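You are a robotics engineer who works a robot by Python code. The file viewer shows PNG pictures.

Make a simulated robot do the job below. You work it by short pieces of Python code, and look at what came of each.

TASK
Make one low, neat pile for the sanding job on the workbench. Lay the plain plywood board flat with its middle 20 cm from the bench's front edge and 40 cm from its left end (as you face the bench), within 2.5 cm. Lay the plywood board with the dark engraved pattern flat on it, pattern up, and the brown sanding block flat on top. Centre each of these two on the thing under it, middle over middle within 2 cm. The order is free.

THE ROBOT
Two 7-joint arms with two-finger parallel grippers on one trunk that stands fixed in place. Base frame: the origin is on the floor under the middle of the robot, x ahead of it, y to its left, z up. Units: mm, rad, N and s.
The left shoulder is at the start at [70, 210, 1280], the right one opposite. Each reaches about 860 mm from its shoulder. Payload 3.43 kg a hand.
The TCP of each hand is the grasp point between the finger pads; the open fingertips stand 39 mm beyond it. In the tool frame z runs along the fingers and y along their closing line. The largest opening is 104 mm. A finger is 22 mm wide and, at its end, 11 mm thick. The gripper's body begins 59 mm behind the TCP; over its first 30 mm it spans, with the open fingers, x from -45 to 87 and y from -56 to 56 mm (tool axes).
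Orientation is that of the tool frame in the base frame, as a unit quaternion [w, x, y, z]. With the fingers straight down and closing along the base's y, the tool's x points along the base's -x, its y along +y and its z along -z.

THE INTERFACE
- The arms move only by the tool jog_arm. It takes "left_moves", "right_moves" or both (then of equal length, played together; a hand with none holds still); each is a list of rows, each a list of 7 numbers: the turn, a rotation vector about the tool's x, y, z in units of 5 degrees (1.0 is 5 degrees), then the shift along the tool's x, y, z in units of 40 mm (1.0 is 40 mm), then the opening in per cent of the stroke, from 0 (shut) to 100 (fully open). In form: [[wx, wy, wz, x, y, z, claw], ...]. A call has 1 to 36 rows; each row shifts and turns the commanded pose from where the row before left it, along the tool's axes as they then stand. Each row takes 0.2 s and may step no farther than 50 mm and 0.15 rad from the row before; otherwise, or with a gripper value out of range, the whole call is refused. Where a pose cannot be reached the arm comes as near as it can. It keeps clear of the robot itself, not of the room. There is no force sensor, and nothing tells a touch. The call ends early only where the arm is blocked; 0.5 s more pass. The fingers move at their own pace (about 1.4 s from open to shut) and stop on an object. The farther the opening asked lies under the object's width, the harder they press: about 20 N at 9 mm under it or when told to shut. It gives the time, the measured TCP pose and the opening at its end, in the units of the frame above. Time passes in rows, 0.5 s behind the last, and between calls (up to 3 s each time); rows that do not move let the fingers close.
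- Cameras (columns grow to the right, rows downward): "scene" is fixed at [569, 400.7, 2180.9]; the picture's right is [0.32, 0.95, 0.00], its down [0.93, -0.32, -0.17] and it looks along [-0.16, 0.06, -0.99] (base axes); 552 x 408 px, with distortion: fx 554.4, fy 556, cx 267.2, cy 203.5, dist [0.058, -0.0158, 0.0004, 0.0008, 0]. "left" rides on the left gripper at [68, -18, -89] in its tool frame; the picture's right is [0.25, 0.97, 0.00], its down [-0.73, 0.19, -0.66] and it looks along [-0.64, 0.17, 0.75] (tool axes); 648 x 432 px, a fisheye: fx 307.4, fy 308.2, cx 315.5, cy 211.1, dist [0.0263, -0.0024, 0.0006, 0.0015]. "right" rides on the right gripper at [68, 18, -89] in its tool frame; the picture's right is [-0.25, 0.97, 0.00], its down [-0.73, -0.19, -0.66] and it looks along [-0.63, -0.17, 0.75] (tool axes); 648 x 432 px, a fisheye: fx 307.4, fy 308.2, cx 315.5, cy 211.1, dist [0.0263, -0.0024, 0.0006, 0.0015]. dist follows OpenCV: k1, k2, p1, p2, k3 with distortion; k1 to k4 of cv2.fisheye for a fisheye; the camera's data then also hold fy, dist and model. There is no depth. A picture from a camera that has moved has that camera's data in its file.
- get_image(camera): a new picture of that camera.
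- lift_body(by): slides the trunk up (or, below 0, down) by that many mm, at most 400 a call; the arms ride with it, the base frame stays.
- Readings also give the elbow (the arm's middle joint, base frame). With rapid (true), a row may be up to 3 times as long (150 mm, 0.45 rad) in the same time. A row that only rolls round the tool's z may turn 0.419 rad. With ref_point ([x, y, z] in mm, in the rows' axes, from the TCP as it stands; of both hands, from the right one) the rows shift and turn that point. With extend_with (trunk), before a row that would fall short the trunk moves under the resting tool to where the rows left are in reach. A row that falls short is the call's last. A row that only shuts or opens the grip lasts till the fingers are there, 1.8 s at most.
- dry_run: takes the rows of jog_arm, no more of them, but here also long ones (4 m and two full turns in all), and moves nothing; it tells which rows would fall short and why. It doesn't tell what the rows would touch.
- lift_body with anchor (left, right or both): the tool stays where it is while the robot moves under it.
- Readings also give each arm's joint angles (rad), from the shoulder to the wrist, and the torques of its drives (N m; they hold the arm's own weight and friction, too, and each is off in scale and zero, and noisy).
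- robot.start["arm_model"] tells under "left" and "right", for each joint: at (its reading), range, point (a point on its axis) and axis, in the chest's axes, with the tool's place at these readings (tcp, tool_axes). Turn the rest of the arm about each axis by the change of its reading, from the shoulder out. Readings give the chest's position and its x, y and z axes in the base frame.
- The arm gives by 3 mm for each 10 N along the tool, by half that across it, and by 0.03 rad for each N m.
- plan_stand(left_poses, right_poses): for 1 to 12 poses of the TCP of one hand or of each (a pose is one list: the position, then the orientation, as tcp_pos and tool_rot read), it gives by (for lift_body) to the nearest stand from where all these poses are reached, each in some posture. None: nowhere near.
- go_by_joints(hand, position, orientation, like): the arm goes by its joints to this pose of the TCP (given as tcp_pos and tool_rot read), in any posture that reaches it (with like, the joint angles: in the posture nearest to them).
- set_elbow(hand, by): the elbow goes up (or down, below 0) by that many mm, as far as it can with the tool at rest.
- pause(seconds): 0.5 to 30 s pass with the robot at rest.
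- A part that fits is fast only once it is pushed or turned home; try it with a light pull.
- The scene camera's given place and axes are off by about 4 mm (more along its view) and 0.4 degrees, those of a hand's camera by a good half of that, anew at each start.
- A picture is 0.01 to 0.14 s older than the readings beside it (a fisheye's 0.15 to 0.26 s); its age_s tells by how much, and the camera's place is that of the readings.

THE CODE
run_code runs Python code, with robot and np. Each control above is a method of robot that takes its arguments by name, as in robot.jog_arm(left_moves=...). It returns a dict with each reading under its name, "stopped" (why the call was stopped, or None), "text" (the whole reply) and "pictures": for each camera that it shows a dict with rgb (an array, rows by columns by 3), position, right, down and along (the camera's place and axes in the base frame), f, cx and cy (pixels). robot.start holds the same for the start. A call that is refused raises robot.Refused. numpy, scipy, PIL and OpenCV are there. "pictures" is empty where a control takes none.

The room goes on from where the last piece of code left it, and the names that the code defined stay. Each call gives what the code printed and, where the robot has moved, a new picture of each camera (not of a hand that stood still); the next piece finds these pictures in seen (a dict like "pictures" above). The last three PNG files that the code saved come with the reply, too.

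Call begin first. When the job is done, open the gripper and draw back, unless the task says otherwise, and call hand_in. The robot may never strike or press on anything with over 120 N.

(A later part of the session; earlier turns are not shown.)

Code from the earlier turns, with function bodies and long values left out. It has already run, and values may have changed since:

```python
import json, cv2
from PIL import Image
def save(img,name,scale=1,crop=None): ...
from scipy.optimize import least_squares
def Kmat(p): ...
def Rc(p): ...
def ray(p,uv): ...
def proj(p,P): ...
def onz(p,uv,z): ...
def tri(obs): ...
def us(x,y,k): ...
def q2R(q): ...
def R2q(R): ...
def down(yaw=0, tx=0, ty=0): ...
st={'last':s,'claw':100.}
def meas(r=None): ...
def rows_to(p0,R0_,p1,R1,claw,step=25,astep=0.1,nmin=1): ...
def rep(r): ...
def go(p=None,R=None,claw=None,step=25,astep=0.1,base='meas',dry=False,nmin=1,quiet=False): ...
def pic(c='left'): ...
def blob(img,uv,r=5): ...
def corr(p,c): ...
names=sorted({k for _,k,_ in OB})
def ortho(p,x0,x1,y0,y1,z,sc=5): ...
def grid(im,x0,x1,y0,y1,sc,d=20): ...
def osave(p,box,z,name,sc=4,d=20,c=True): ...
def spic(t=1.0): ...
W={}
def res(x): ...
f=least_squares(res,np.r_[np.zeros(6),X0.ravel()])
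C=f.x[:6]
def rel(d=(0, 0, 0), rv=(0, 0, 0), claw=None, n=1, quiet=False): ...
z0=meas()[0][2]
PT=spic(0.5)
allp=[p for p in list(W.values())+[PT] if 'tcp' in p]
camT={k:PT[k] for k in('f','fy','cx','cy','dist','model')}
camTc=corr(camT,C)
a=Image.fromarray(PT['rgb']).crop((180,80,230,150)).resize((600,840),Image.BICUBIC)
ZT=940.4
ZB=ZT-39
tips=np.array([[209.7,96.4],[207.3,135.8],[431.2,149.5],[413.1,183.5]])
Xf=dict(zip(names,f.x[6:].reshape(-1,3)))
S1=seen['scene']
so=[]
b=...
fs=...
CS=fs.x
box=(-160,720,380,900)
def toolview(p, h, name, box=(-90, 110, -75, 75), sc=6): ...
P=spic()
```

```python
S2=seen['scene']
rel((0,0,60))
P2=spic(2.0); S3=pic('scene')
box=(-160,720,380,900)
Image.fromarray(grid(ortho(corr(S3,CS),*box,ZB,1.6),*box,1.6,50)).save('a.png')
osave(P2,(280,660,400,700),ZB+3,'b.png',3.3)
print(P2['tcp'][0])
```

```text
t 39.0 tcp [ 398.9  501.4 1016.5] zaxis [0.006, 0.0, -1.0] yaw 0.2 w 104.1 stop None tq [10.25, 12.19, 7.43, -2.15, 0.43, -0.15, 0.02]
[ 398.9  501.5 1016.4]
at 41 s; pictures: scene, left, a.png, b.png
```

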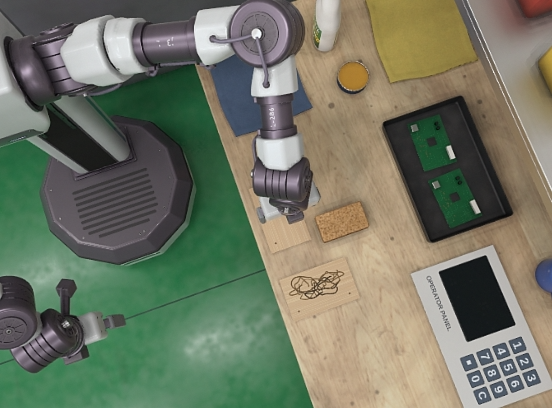

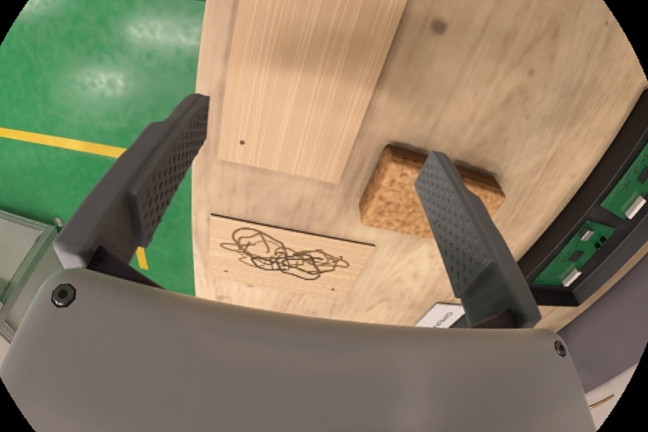

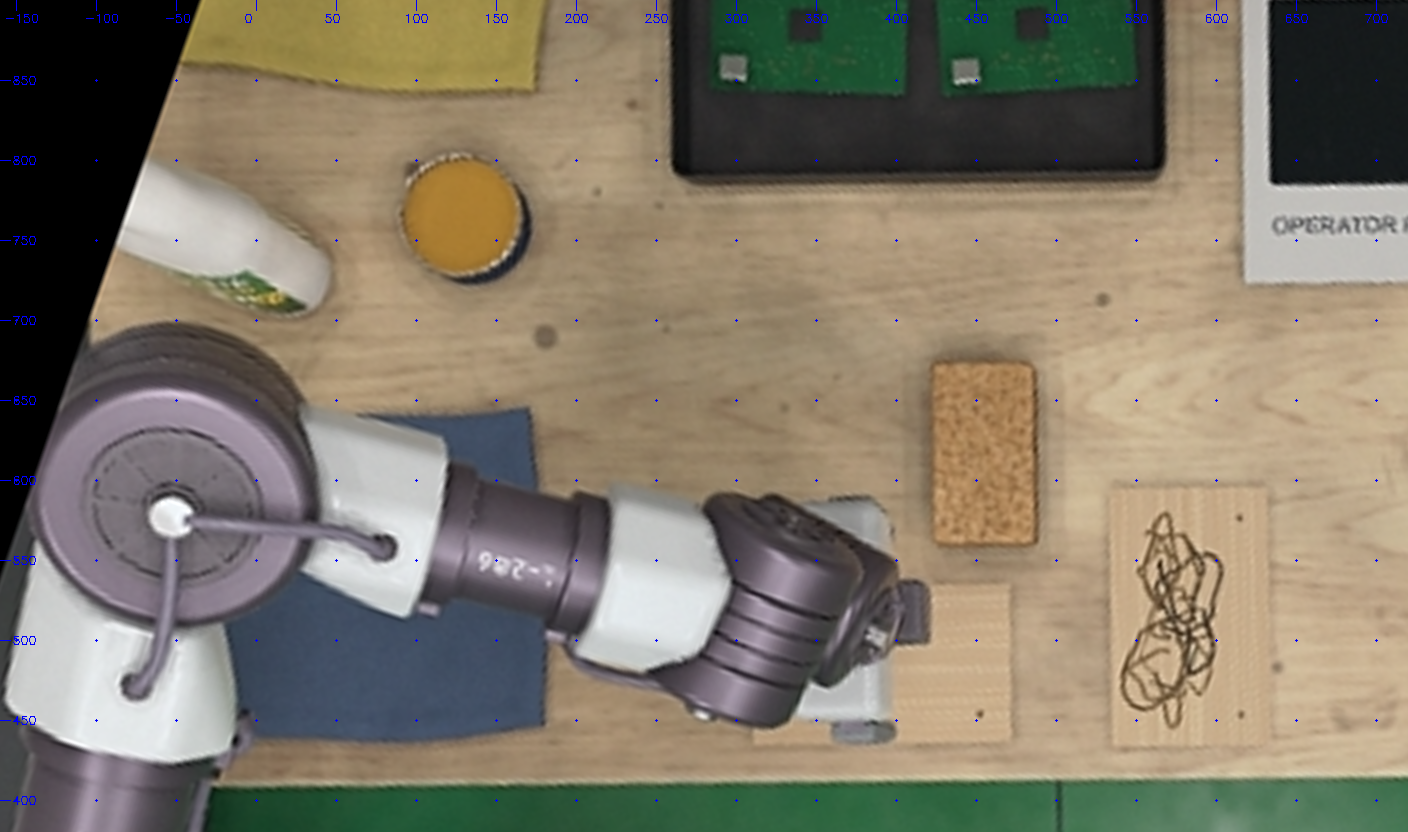

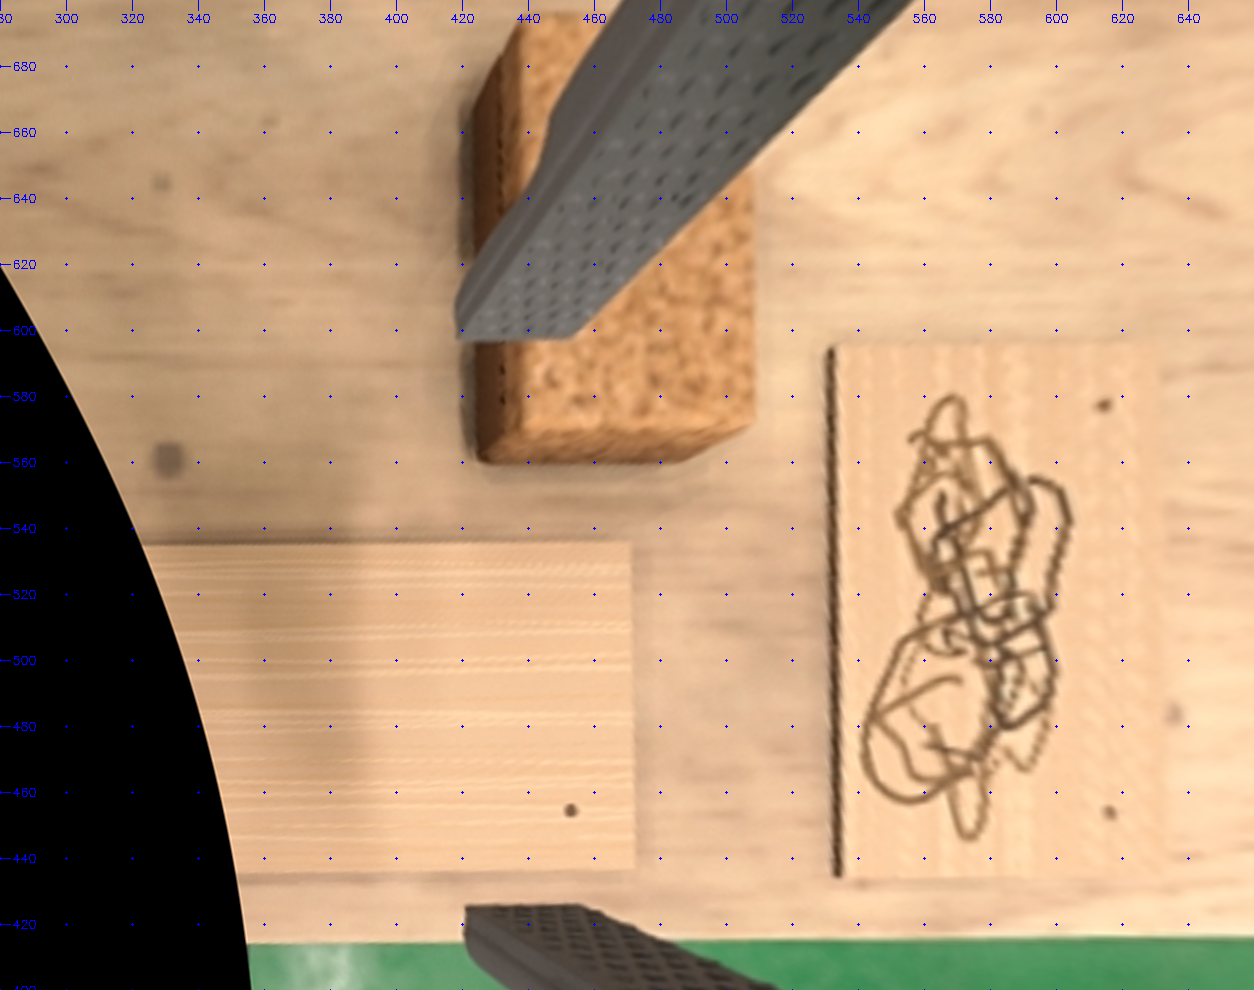

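```python
go([391,486,975],down(0.3),step=15)
go([391,486,952],down(0.3),step=10)
P=spic(); print(P['tcp'][0])
toolview(P,P['tcp'][0][2]-ZT-3,'a.png',box=(-60,140,-75,75));
```

```text
t 42.0 tcp [391.  483.5 975. ] zaxis [0.0, -0.002, -1.0] yaw 0.2 w 104.1 stop None tq [11.75, 10.04, 6.56, -1.23, 0.41, -0.28, -0.04]
t 43.1 tcp [391.8 486.2 952.6] zaxis [0.002, -0.002, -1.0] yaw 0.1 w 104.1 stop None tq [11.56, 9.38, 5.98, -1.69, 0.43, -0.08, -0.08]
[391.7 486.5 952.5]
at 44 s; pictures: scene, left, a.png
```

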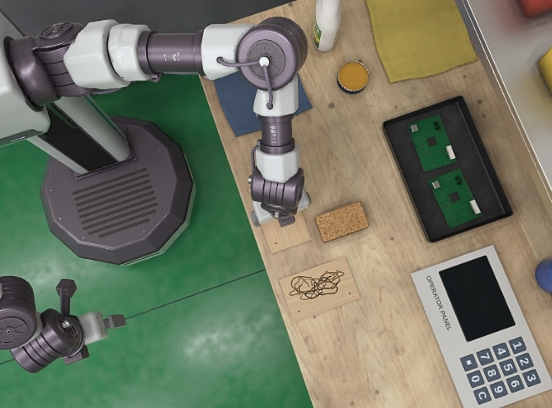

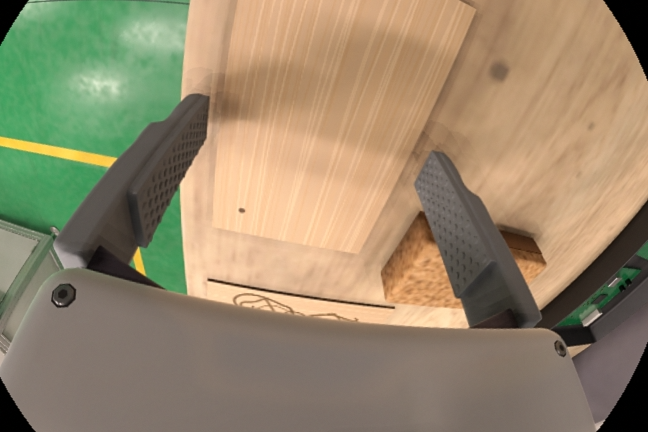

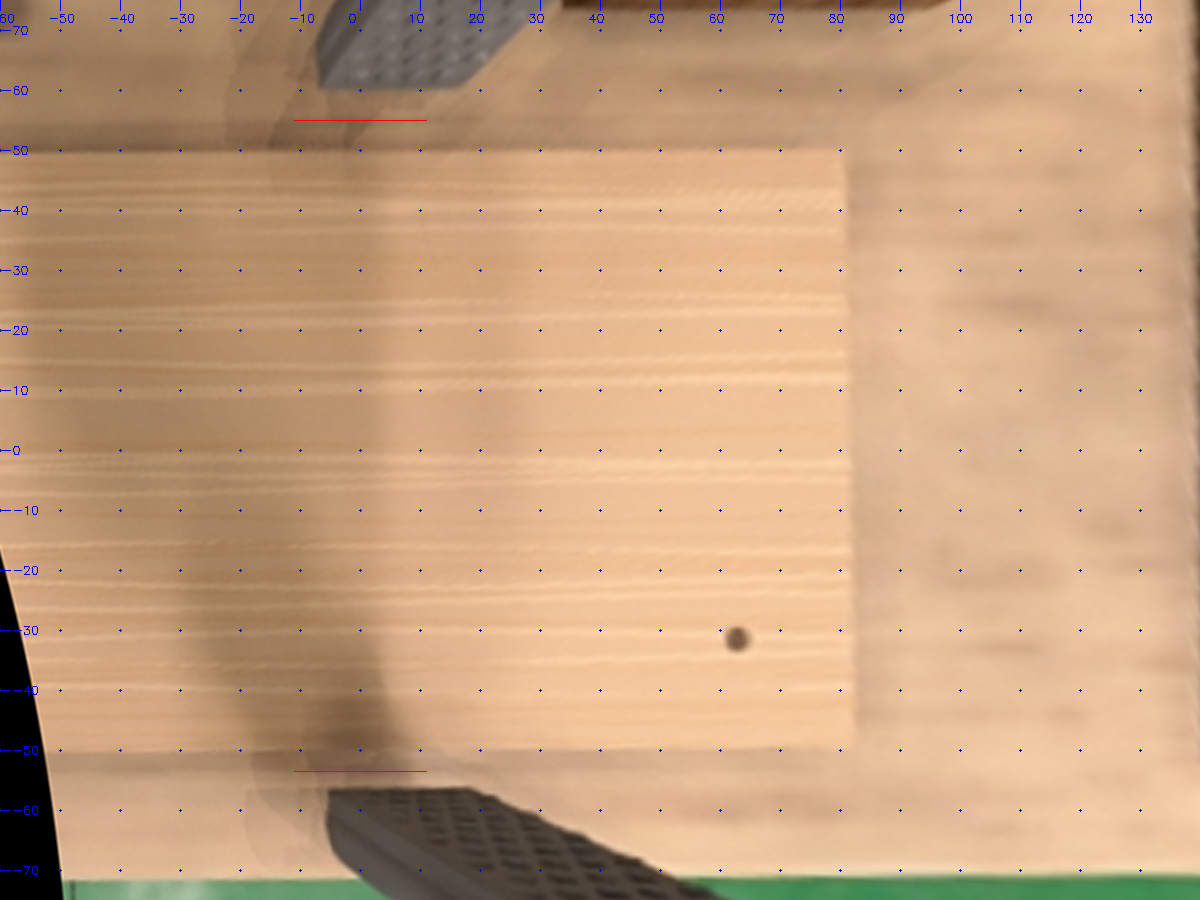

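```python
rel((0,-0.5,-7),n=2)
def lower_to(zt,maxsteps=8,tol=0.5):
    tot=0;zs=meas()[0][2]
    for i in range(maxsteps):
        z=meas()[0][2]
        if z<=zt+tol: break
        d=min(2,max(1,z-zt-0.5)); rel((0,0,-d),quiet=True); tot+=d
        print('  cmd %.1f'%(zs-tot),meas()[0],st['last']['left_joint torques'])
        if meas()[0][2]-(zs-tot)>3: break
lower_to(ZT)
P=spic(0.5); print(P['tcp'][0]); rep(st['last'])
toolview(P,P['tcp'][0][2]-ZT-3,'a.png',box=(-60,140,-75,75));
```

```text
t 44.9 tcp [390.9 485.6 944.7] zaxis [0.002, -0.002, -1.0] yaw 0.2 w 104.1 stop None tq [11.34, 8.33, 6.44, -1.26, 0.41, -0.27, -0.04]
  cmd 942.7 [391.8 485.3 943.6] [10.82, 9.63, 6.41, -1.46, 0.42, -0.25, 0.02]
  cmd 940.7 [390.9 485.3 941.3] [10.56, 9.51, 6.59, -1.58, 0.43, -0.2, 0.06]
  cmd 939.7 [391.3 486.9 941.2] [10.91, 9.69, 6.75, -1.24, 0.46, -0.21, -0.04]
  cmd 938.7 [391.3 485.8 940.1] [10.88, 8.7, 6.32, -0.88, 0.45, -0.26, 0.07]
[391.3 485.8 940. ]
t 47.5 tcp [391.3 485.8 940. ] zaxis [0.002, -0.002, -1.0] yaw 0.2 w 104.1 stop None tq [11.28, 9.06, 6.48, -1.45, 0.31, -0.19, -0.04]
at 48 s; pictures: scene, left, a.png
```

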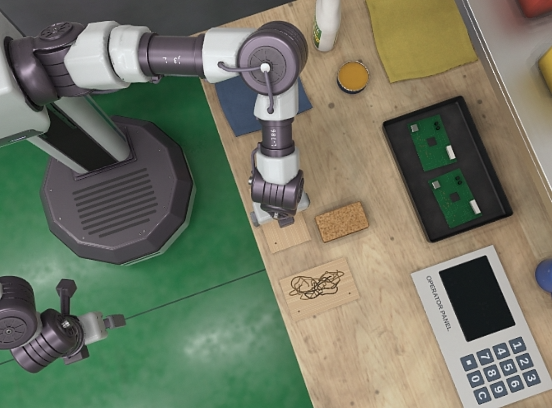

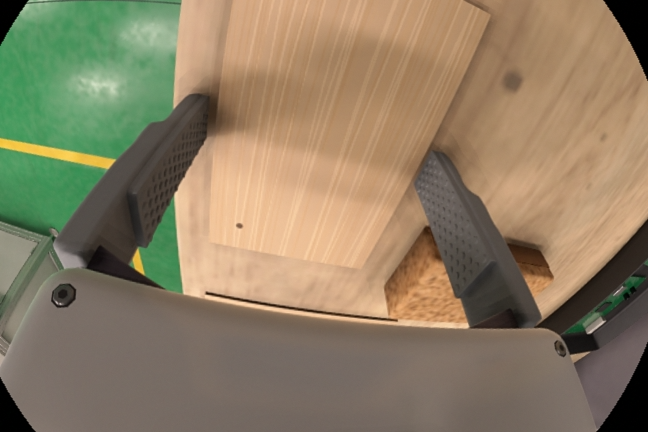

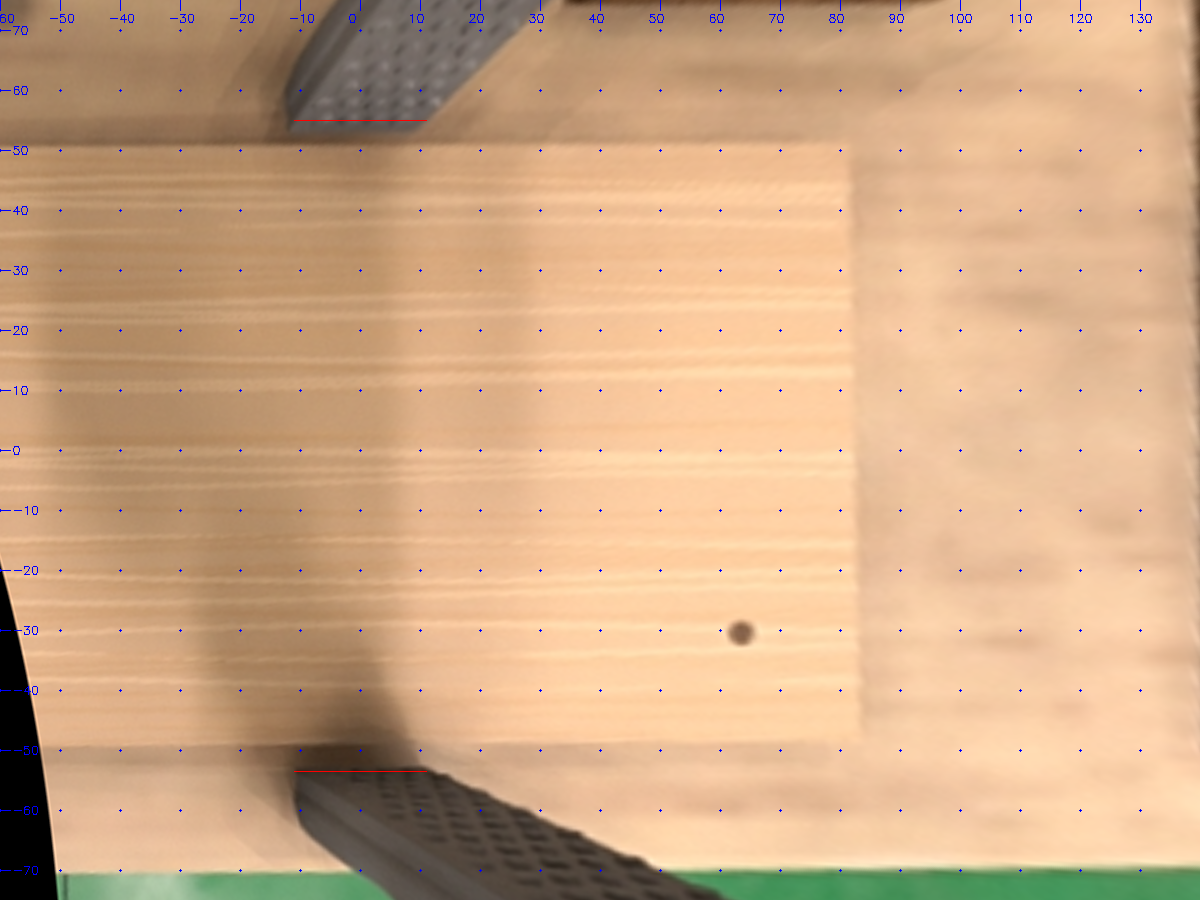

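```python
rel(claw=85)
r=robot.pause(seconds=0.7); st['last']=r; rep(r)
PA=pic()
rel((0,0,12),n=4)
P=spic(0.7); rep(st['last'])
a=toolview(PA,-3,'a.png',box=(-60,140,-75,75),sc=4); b=toolview(P,-3,'b.png',box=(-60,140,-75,75),sc=4)
```

```text
t 48.3 tcp [389.9 485.9 940.2] zaxis [0.0, -0.004, -1.0] yaw 0.2 w 98.4 stop None tq [10.8, 9.43, 6.67, -1.2, 0.33, -0.18, 0.0]
t 49.0 tcp [389.9 485.9 940.3] zaxis [0.0, -0.004, -1.0] yaw 0.2 w 98.4 stop None tq [11.19, 9.2, 6.24, -1.52, 0.37, -0.2, 0.0]
t 50.3 tcp [390.9 485.6 952.5] zaxis [0.0, -0.004, -1.0] yaw 0.1 w 98.4 stop None tq [10.78, 9.7, 6.51, -1.65, 0.39, -0.18, 0.01]
t 51.0 tcp [391.  485.7 952.3] zaxis [0.0, -0.004, -1.0] yaw 0.2 w 98.4 stop None tq [11.35, 9.54, 6.84, -1.43, 0.32, -0.15, 0.0]
at 51 s; pictures: scene, left, a.png, b.png
```

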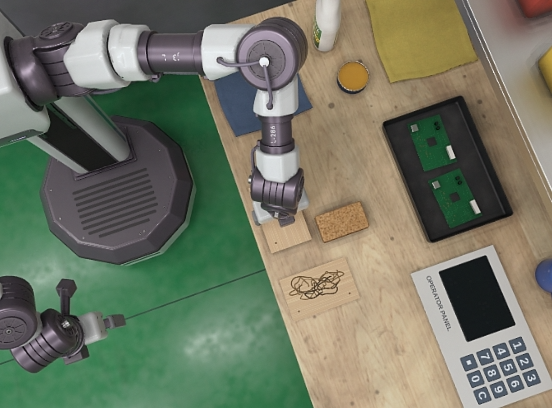

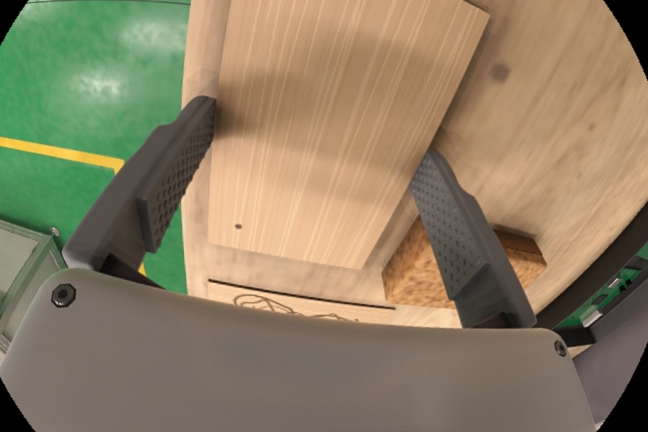

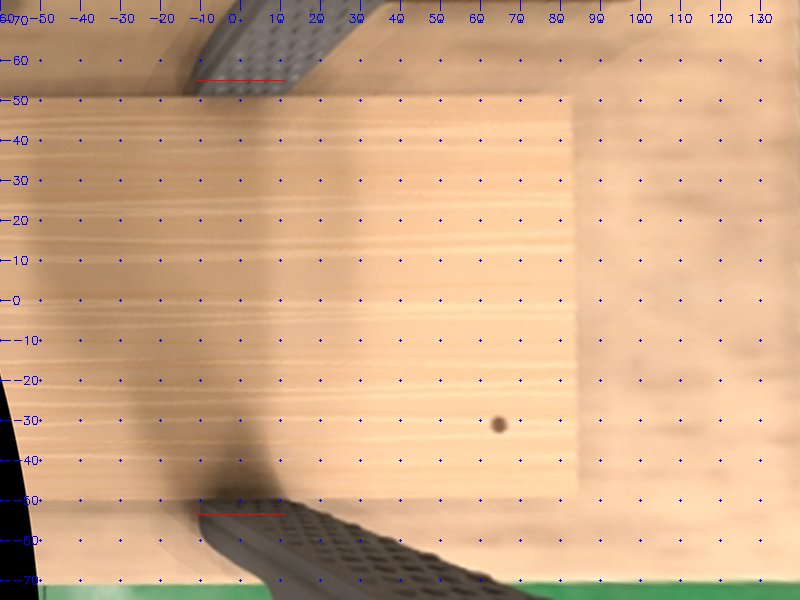

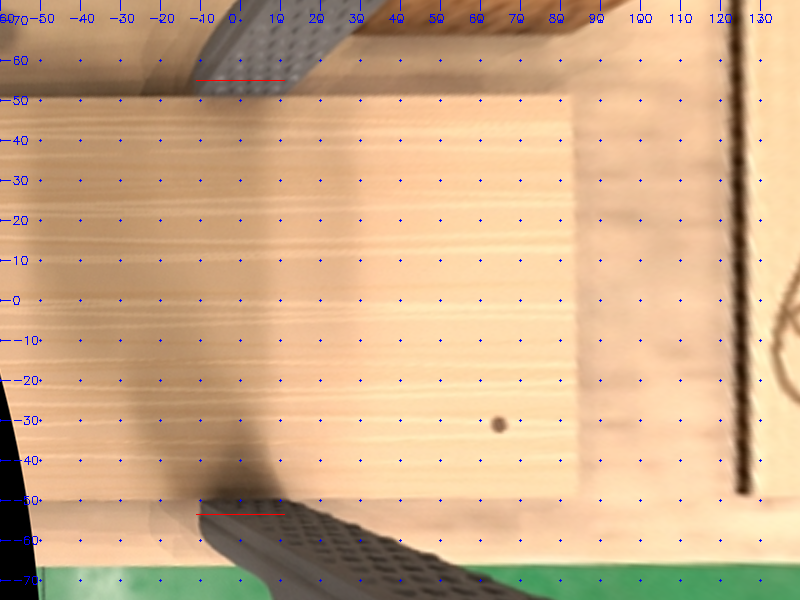

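```python
go([296,490,955],down(0.2),step=12)
go([296,612,953],down(0.2),step=12)
P=spic(0.5)
toolview(P,-3,'a.png',box=(-60,140,-75,75),sc=4)
p=meas()[0]; print(p, st['last']['left_gripper_width'])
```

```text
t 53.0 tcp [295.3 489.9 954.2] zaxis [-0.004, 0.006, -1.0] yaw 0.2 w 98.4 stop None tq [5.61, 15.29, 6.98, -0.02, 0.32, -0.09, 0.05]
t 55.6 tcp [297.2 611.7 953. ] zaxis [-0.0, 0.002, -1.0] yaw 0.2 w 98.4 stop None tq [5.75, 18.91, 7.13, -1.38, 0.3, -0.25, 0.07]
[297.3 611.4 953.3] 98.4
at 56 s; pictures: scene, left, a.png
```

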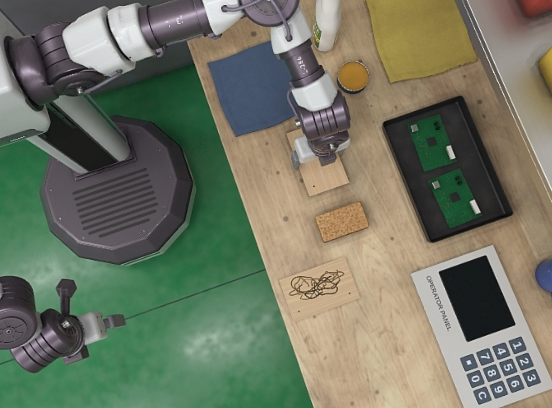

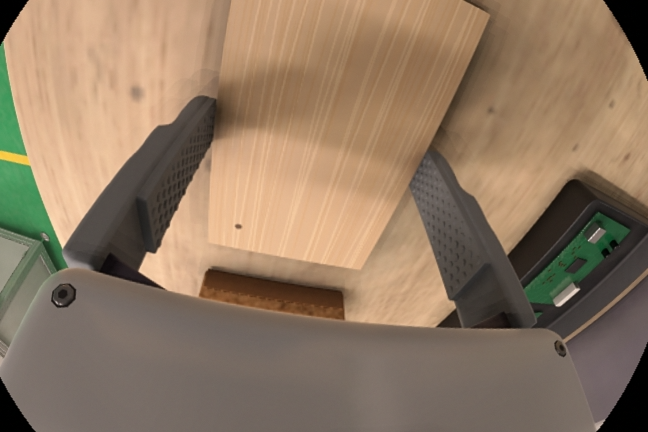

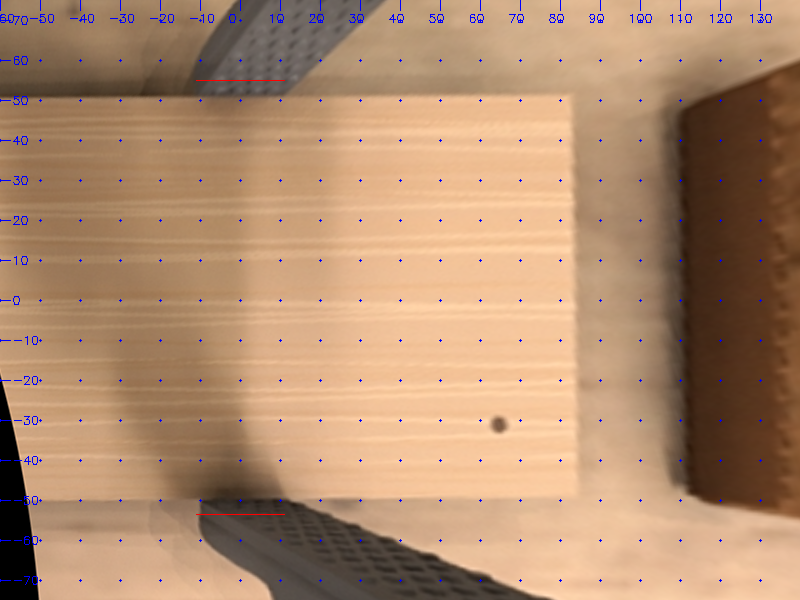

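```python
rel((-0.5,0,-8),n=3)
lower_to(ZT+0.2)
rel(claw=100); r=robot.pause(seconds=0.5); st['last']=r; rep(r)
rel((0,0,15),n=3); rel((0,0,70))
PB=spic(0.5)
osave(PB,(180,520,500,720),ZB+3,'b.png',3.3)
go([583,515,1010],down(-90),dry=True)
go([583,515,1010],down(-90))
P=spic(); S4=pic('scene')
box=(-160,720,380,900)
Image.fromarray(grid(ortho(corr(S4,CS),*box,ZB,1.6),*box,1.6,50)).save('a.png')
osave(P,(480,700,400,640),ZB+3,'c.png',4)
```

```text
t 57.6 tcp [295.9 612.4 945.1] zaxis [-0.0, 0.002, -1.0] yaw 0.2 w 98.4 stop None tq [6.37, 19.24, 6.58, -1.76, 0.37, -0.21, 0.03]
  cmd 943.1 [295.4 610.6 943.8] [5.91, 18.93, 6.88, -1.67, 0.44, -0.24, -0.02]
  cmd 941.1 [295.9 612.7 941.4] [5.39, 18.17, 7.28, -1.39, 0.23, -0.26, 0.08]
  cmd 940.1 [294.9 612.3 940.5] [5.29, 18.28, 6.97, -1.86, 0.29, -0.2, 0.01]
t 60.0 tcp [295.4 612.  940.3] zaxis [-0.002, 0.002, -1.0] yaw 0.2 w 103.9 stop None tq [6.01, 18.56, 6.53, -1.55, 0.38, -0.11, -0.07]
t 60.5 tcp [295.4 612.  940.3] zaxis [-0.002, 0.002, -1.0] yaw 0.2 w 103.9 stop None tq [5.89, 18.73, 6.37, -1.68, 0.29, -0.15, -0.06]
t 61.5 tcp [296.2 612.6 954.7] zaxis [-0.002, 0.002, -1.0] yaw 0.2 w 104.0 stop None tq [6.05, 18.75, 6.21, -1.5, 0.42, -0.09, 0.0]
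t 62.8 tcp [ 294.4  612.  1025.1] zaxis [-0.002, 0.002, -1.0] yaw 0.2 w 104.0 stop None tq [4.98, 17.78, 7.64, -2.55, 0.32, -0.33, 0.07]
every row is in reach
t 66.9 tcp [ 580.7  515.3 1012.3] zaxis [0.006, -0.003, -1.0] yaw -90.2 w 104.0 stop None tq [20.07, 4.63, 2.44, -5.18, 0.37, -0.3, 0.07]
at 68 s; pictures: scene, left, b.png, a.png, c.png
```

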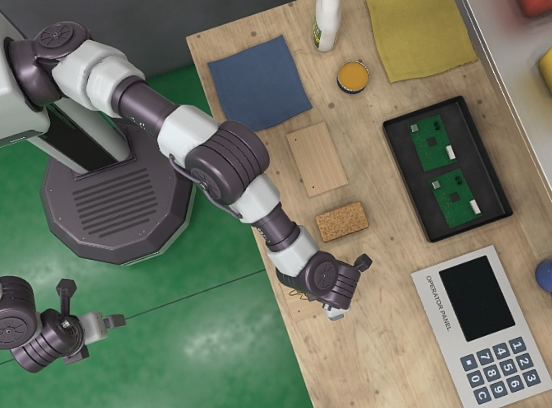

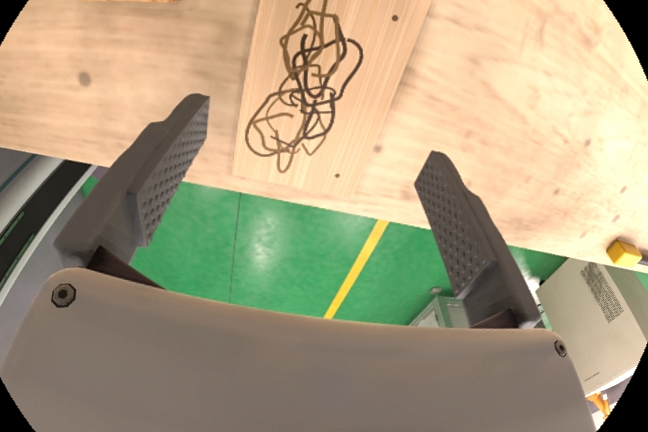

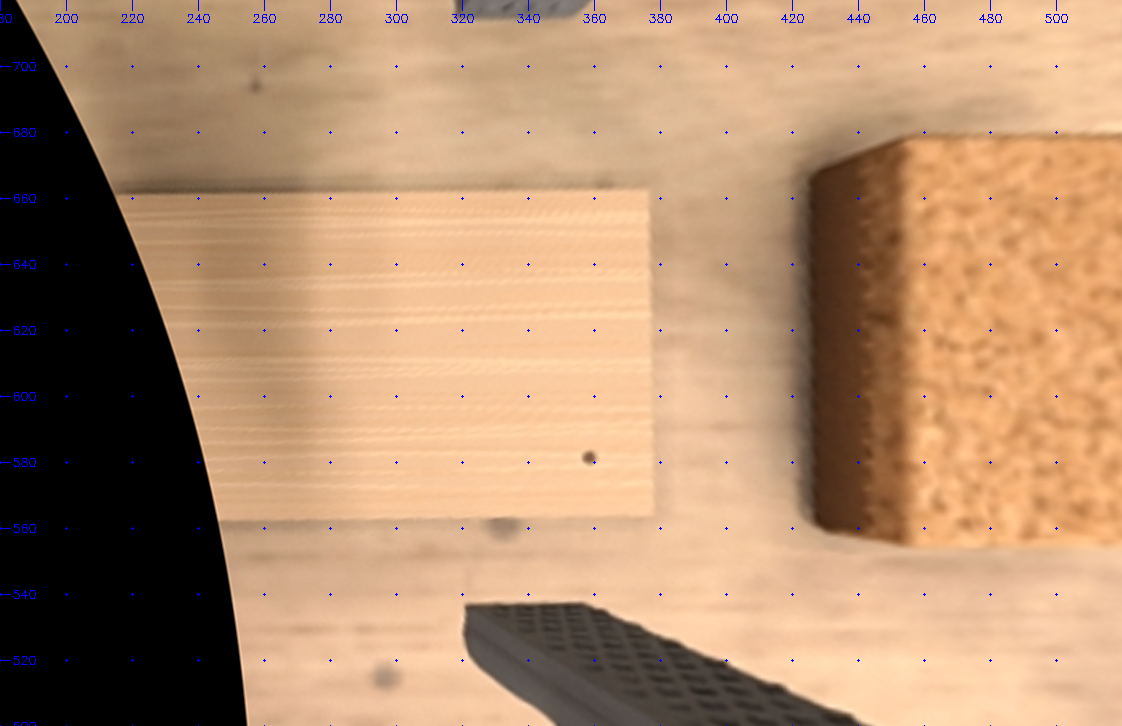

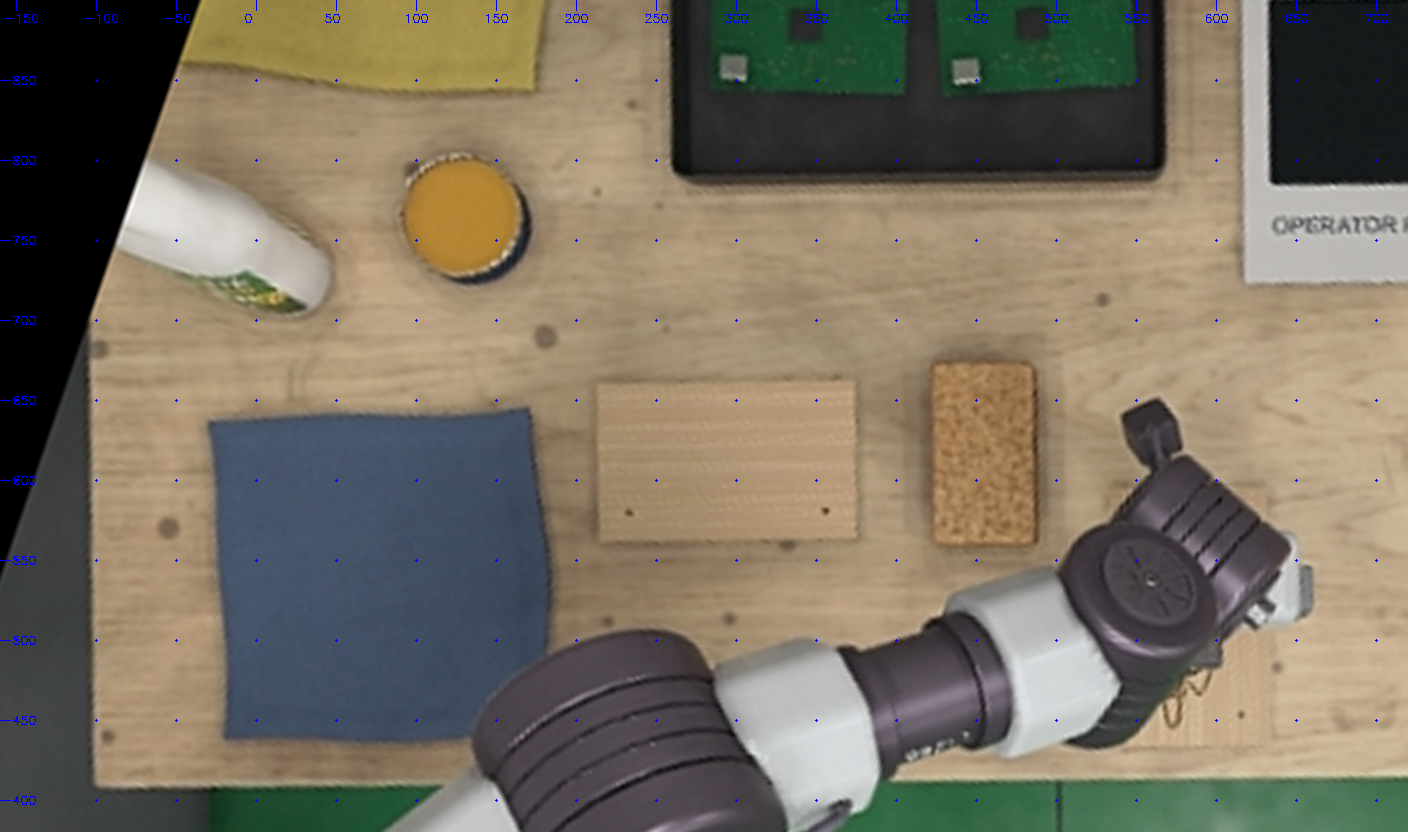

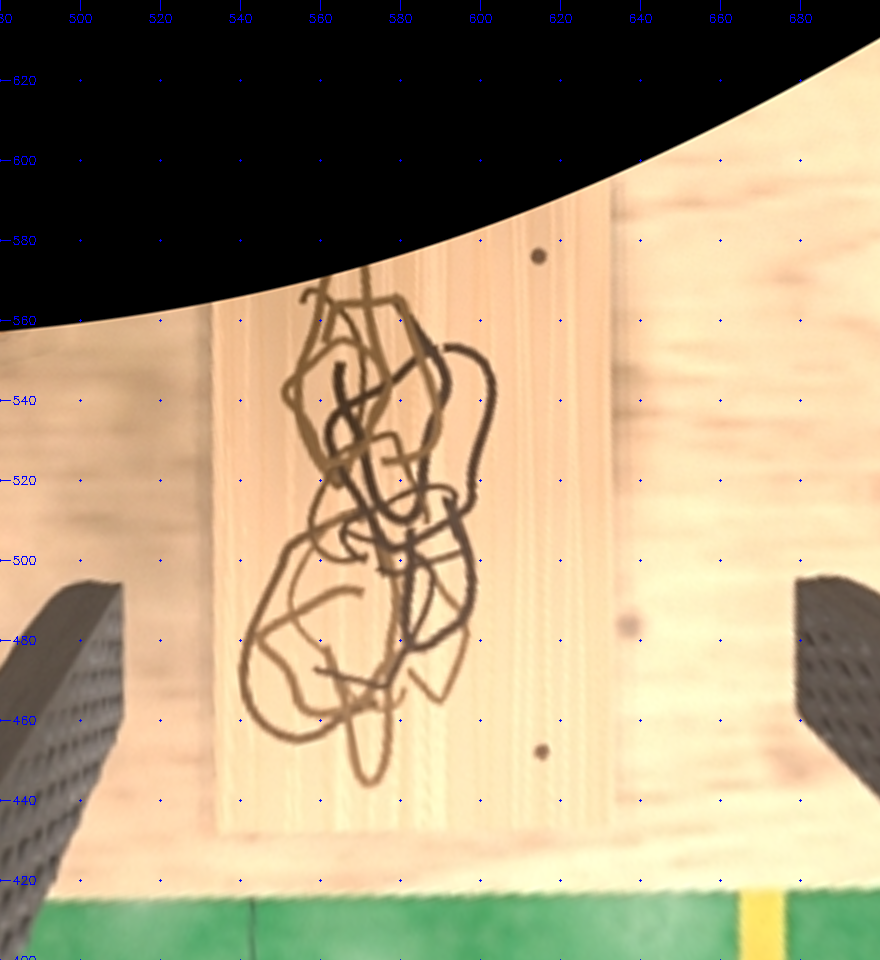

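```python
go([583,514,975],down(-89.7),step=15)
go([583,514,952],down(-89.7),step=10)
P=spic(); print(P['tcp'][0])
toolview(P,P['tcp'][0][2]-ZT-3,'a.png',box=(-60,140,-75,75));
```

```text
t 68.2 tcp [ 582.4  513.7 1011.5] zaxis [0.008, -0.003, -1.0] yaw -90.0 w 104.0 stop None tq [19.69, 4.76, 2.07, -5.15, 0.31, -0.2, -0.06]
t 68.7 tcp [ 581.2  514.5 1009.9] zaxis [0.008, -0.003, -1.0] yaw -90.0 w 104.0 stop None tq [19.92, 4.35, 2.08, -5.21, 0.45, -0.33, -0.04]
[ 581.2  514.6 1010.1]
at 70 s; pictures: scene, a.png
```

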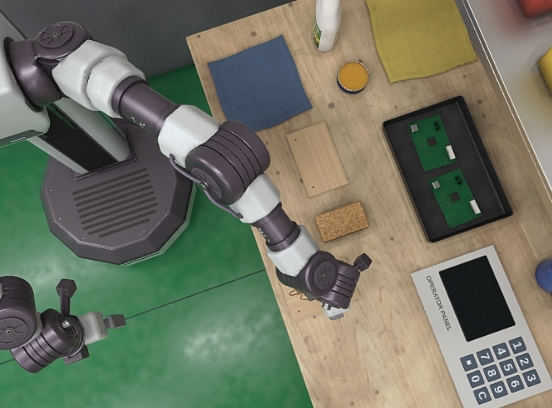

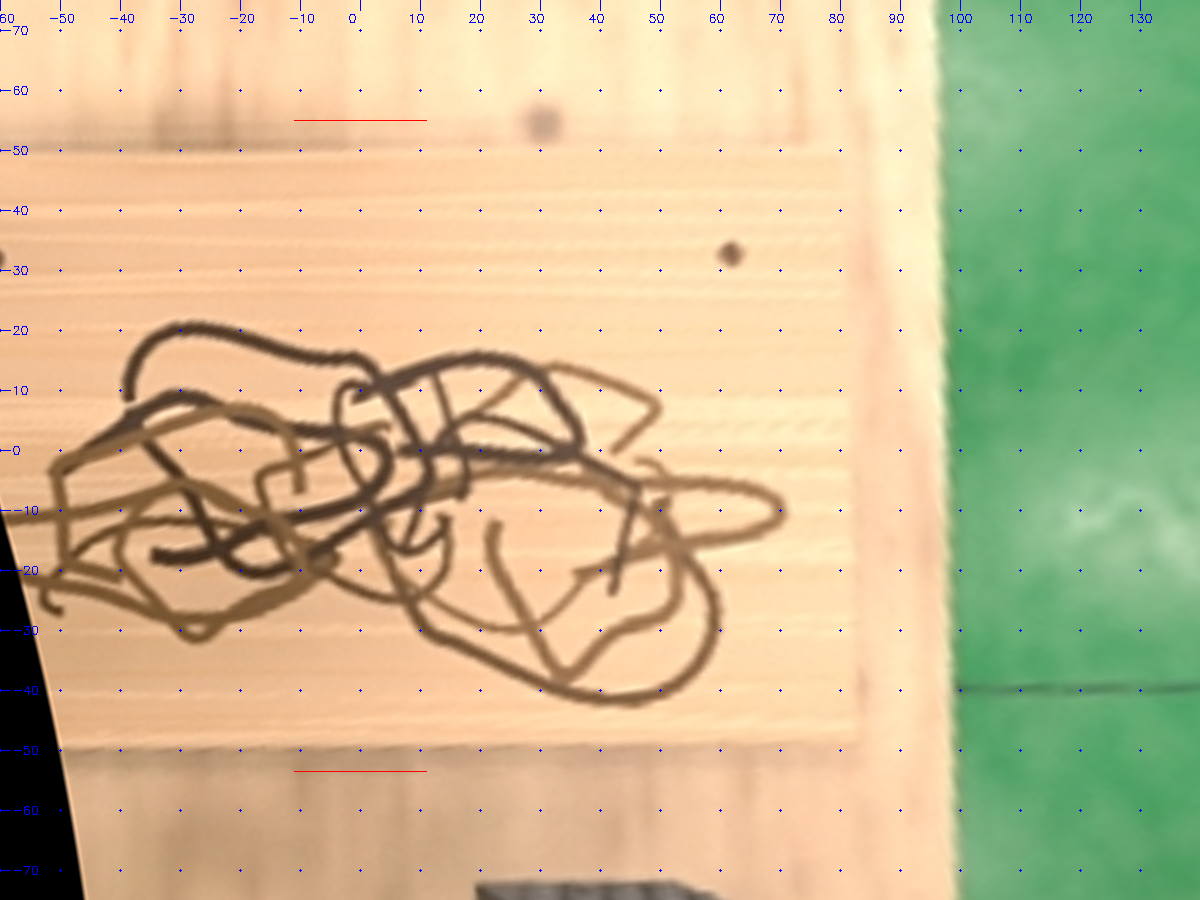

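```python
p0,R0_=meas()
rows=rows_to(p0,R0_,np.array([583,514,990.]),down(-89.7),100,10); print(np.round(rows,3).tolist())
print(robot.dry_run(left_moves=rows)['text'])
r=robot.jog_arm(left_moves=rows); st['last']=r; print(r['text'])
```

```text
[[0.032, 0.011, -0.015, -0.005, 0.014, 0.168, 100.0], [0.032, 0.011, -0.015, -0.005, 0.014, 0.168, 100.0], [0.032, 0.011, -0.015, -0.005, 0.015, 0.168, 100.0]]
left hand would fall short: row 1, 2, 3 (row 1: joint 1, 2 at its end (1 is at the shoulder); short by 4.0 mm and 0.0 rad; another posture of the arm reaches the last pose; with extend_with the robot looks for a place from which the rows are in reach)
t: 70.4
left_tcp_pos: [580.1, 515.3, 1007.2]
left_tool_rot: [0.004, 0.707, 0.708, 0.002]
left_gripper_width: 104.0
left_joint angles: [-1.145, 2.552, 0.068, 1.058, -0.431, 0.822, 0.719]
left_joint torques: [19.21, 5.48, 2.46, -5.78, 0.43, -0.08, 0.08]
left_elbow: [351.2, 405.9, 1375.2]
left hand out of reach, approached as far as the arm can: row 1 (row 1: joint 1, 2 at its end (1 is at the shoulder); short by 4.0 mm and 0.0 rad)
right_tcp_pos: [510.8, 61.4, 1121.6]
right_tool_rot: [-0.001, 0.001, 1.0, -0.002]
right_gripper_width: 104.3
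right_joint angles: [2.327, -0.243, -2.436, 1.515, -0.508, 0.773, -2.852]
right_joint torques: [18.47, 5.67, 3.29, -5.87, -0.23, -0.19, -0.12]
right_elbow: [336.2, -106.4, 1494.9]
left joints allow a turn about the tool's z of: [3.665, -2.269]
trunk travel left (down, up): [-775.0, 165.0]
chest position: [6.4, 2.4, 1278.4]
chest axes: [[1.0, 0.0, -0.0044], [0.0, 1.0, -0.0024], [0.0044, 0.0024, 1.0]]
at 70 s; pictures: scene, left
```

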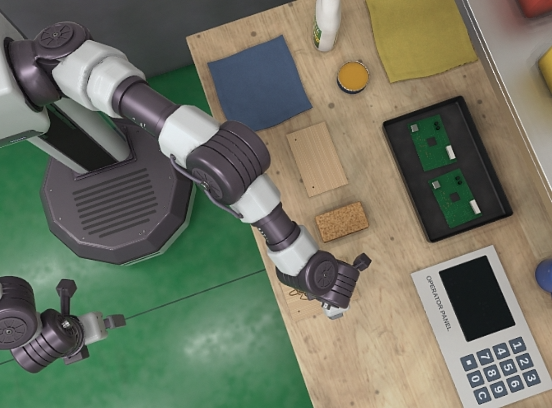

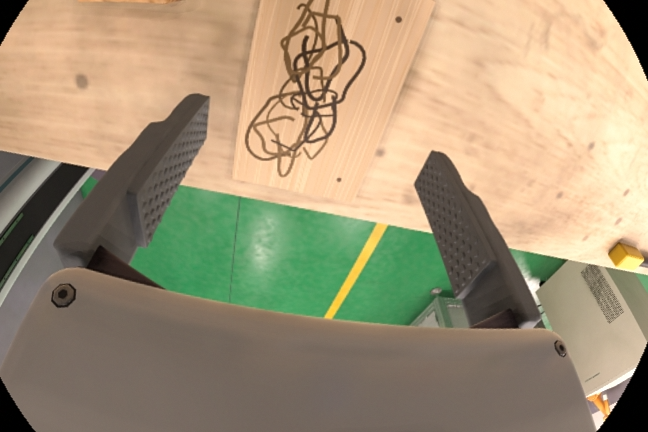

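```python
r=robot.lift_body(by=-100,anchor='left'); st['last']=r; print(r['text'])
_rep=rep
def rep(r):
    _rep(r)
    for l in r['text'].split('\n'):
        if 'reach' in l or 'short' in l or 'block' in l: print('  !!',l)
go([583,514,935],down(-89.7),step=10,dry=True);
```

```text
t: 72.6
left_tcp_pos: [580.5, 514.8, 1007.4]
left_tool_rot: [0.004, 0.707, 0.707, 0.002]
left_gripper_width: 104.0
left_joint angles: [-1.002, 2.557, 0.188, 0.977, -0.834, 0.929, 0.429]
left_joint torques: [18.82, 6.45, 2.77, -5.31, 0.42, -0.2, -0.01]
left_elbow: [335.7, 400.5, 1315.1]
right_tcp_pos: [509.4, 61.9, 1021.9]
right_tool_rot: [-0.001, 0.001, 1.0, -0.002]
right_gripper_width: 104.3
right_joint angles: [2.323, -0.244, -2.44, 1.517, -0.504, 0.771, -2.85]
right_joint torques: [18.41, 5.94, 3.19, -5.89, -0.24, -0.29, -0.1]
right_elbow: [333.6, -107.5, 1397.3]
trunk travel left (down, up): [-675.0, 265.0]
chest position: [5.4, 3.0, 1180.0]
chest axes: [[1.0, 0.0, -0.0044], [0.0, 1.0, -0.0023], [0.0044, 0.0023, 1.0]]
every row is in reach
at 73 s; pictures: scene, right
```

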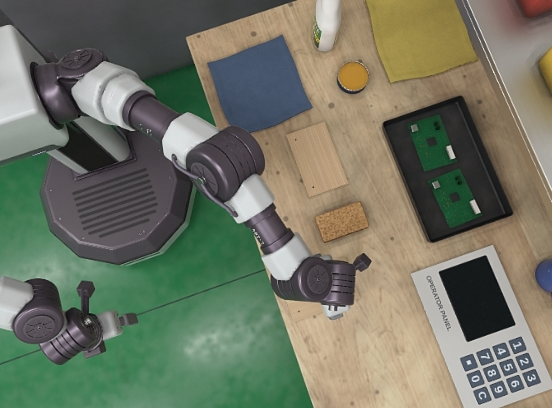

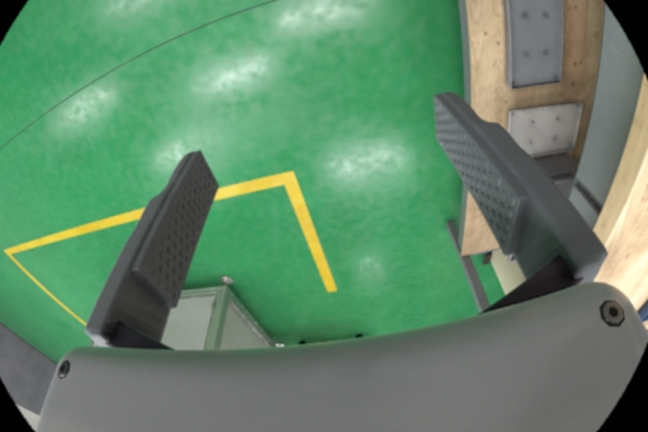

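```python
r=robot.set_elbow(hand='left',by=-40); st['last']=r; rep(r); print(r['left_joint angles'],r['left_elbow'])
go([583,514,975],down(-89.5),step=15)
go([583,514,953],down(-89.5),step=10)
P=spic(); print(P['tcp'][0],st['last']['left_joint angles'])
toolview(P,P['tcp'][0][2]-ZT-3,'a.png',box=(-60,140,-75,75));
```

```text
t 73.9 tcp [ 580.3  515.3 1006.2] zaxis [0.014, -0.003, -1.0] yaw -89.7 w 104.0 stop None tq [19.27, 5.2, 3.23, -4.6, 0.49, -0.14, 0.06]
[-1.134, 2.525, 0.534, 0.726, -1.286, 0.801, 0.052] [353.8, 403.7, 1282.1]
t 74.9 tcp [582.7 513.6 975.3] zaxis [-0.003, -0.0, -1.0] yaw -89.8 w 104.0 stop None tq [20.22, 4.36, 3.3, -4.63, 0.23, -0.23, 0.07]
t 75.9 tcp [582.3 514.8 952.2] zaxis [-0.003, -0.0, -1.0] yaw -89.2 w 104.0 stop None tq [19.61, 4.24, 3.68, -5.16, 0.39, -0.22, -0.05]
[582.3 514.9 952.3] [-1.15, 2.515, 0.361, 0.904, -0.934, 0.824, 0.36]
at 77 s; pictures: scene, left, a.png
```

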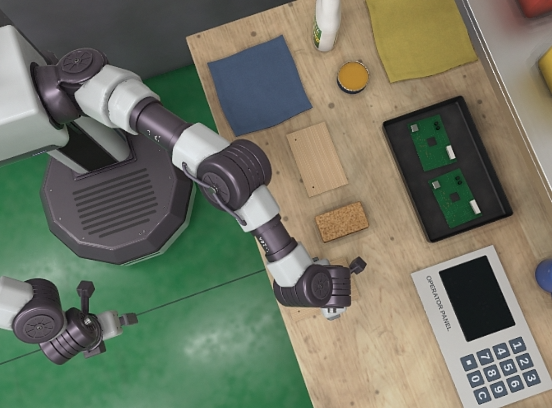

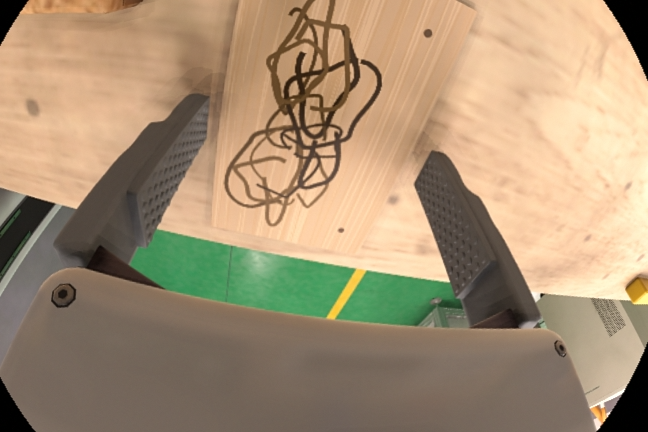

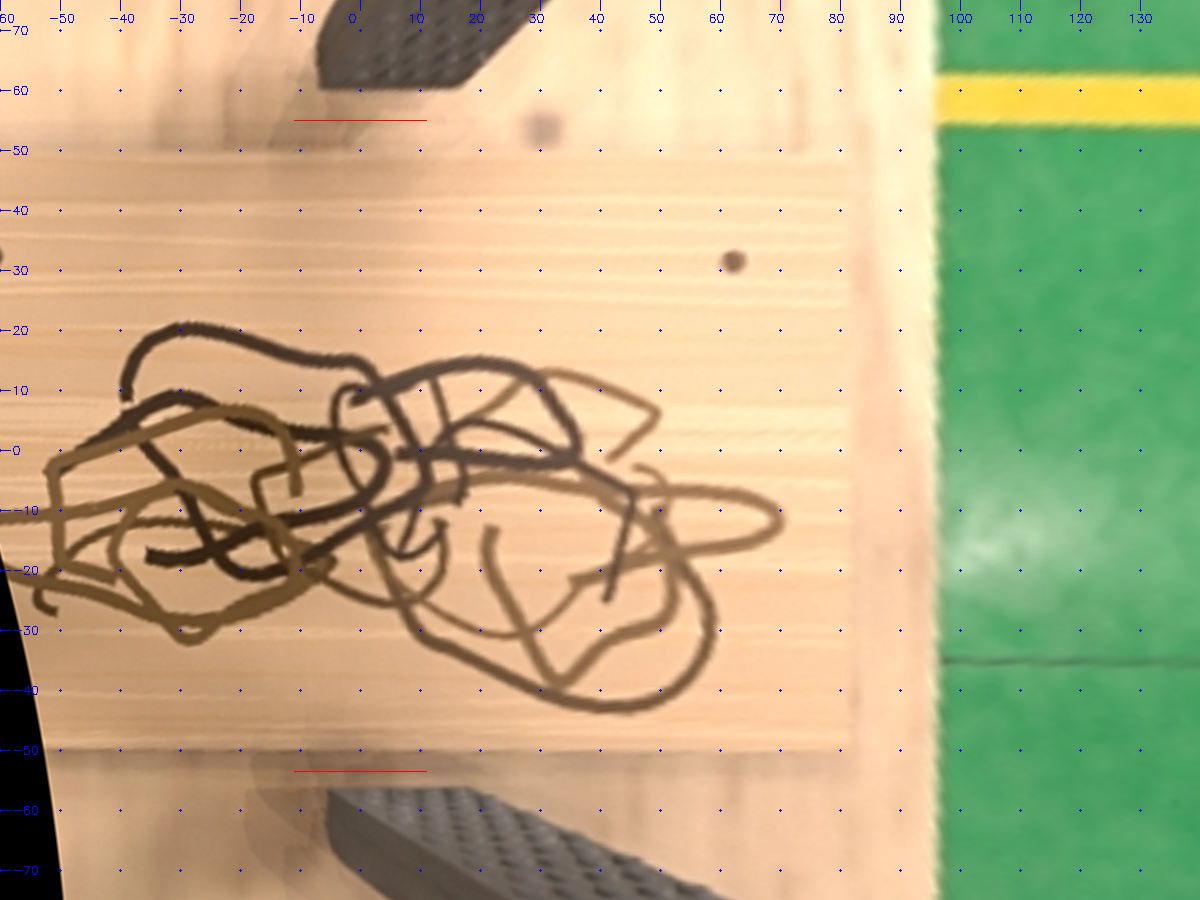

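```python
rel((-0.3,0,-7),n=2)
lower_to(ZT-0.2)
P=spic(0.5); print(P['tcp'][0]); rep(st['last']); print(st['last']['left_joint angles'])
toolview(P,P['tcp'][0][2]-ZT-3,'a.png',box=(-60,140,-75,75));
```

```text
t 77.7 tcp [582.8 514.3 944.6] zaxis [-0.003, -0.0, -1.0] yaw -89.2 w 104.0 stop None tq [20.42, 4.5, 3.19, -5.48, 0.32, -0.24, 0.01]
  cmd 942.6 [582.8 514.8 943.2] [19.28, 4.8, 2.68, -5.79, 0.49, -0.14, -0.07]
  cmd 940.6 [582.2 514.  941.8] [20.41, 4.12, 3.43, -5.0, 0.42, -0.3, 0.03]
  cmd 939.5 [582.6 514.  940.4] [19.73, 4.59, 2.61, -5.24, 0.39, -0.3, 0.06]
[582.7 514.  940.5]
t 80.2 tcp [582.7 514.  940.5] zaxis [-0.001, -0.001, -1.0] yaw -89.2 w 104.0 stop None tq [19.97, 4.82, 3.26, -4.96, 0.38, -0.19, 0.0]
[-1.161, 2.515, 0.323, 0.93, -0.853, 0.822, 0.422]
at 80 s; pictures: scene, left, a.png
```

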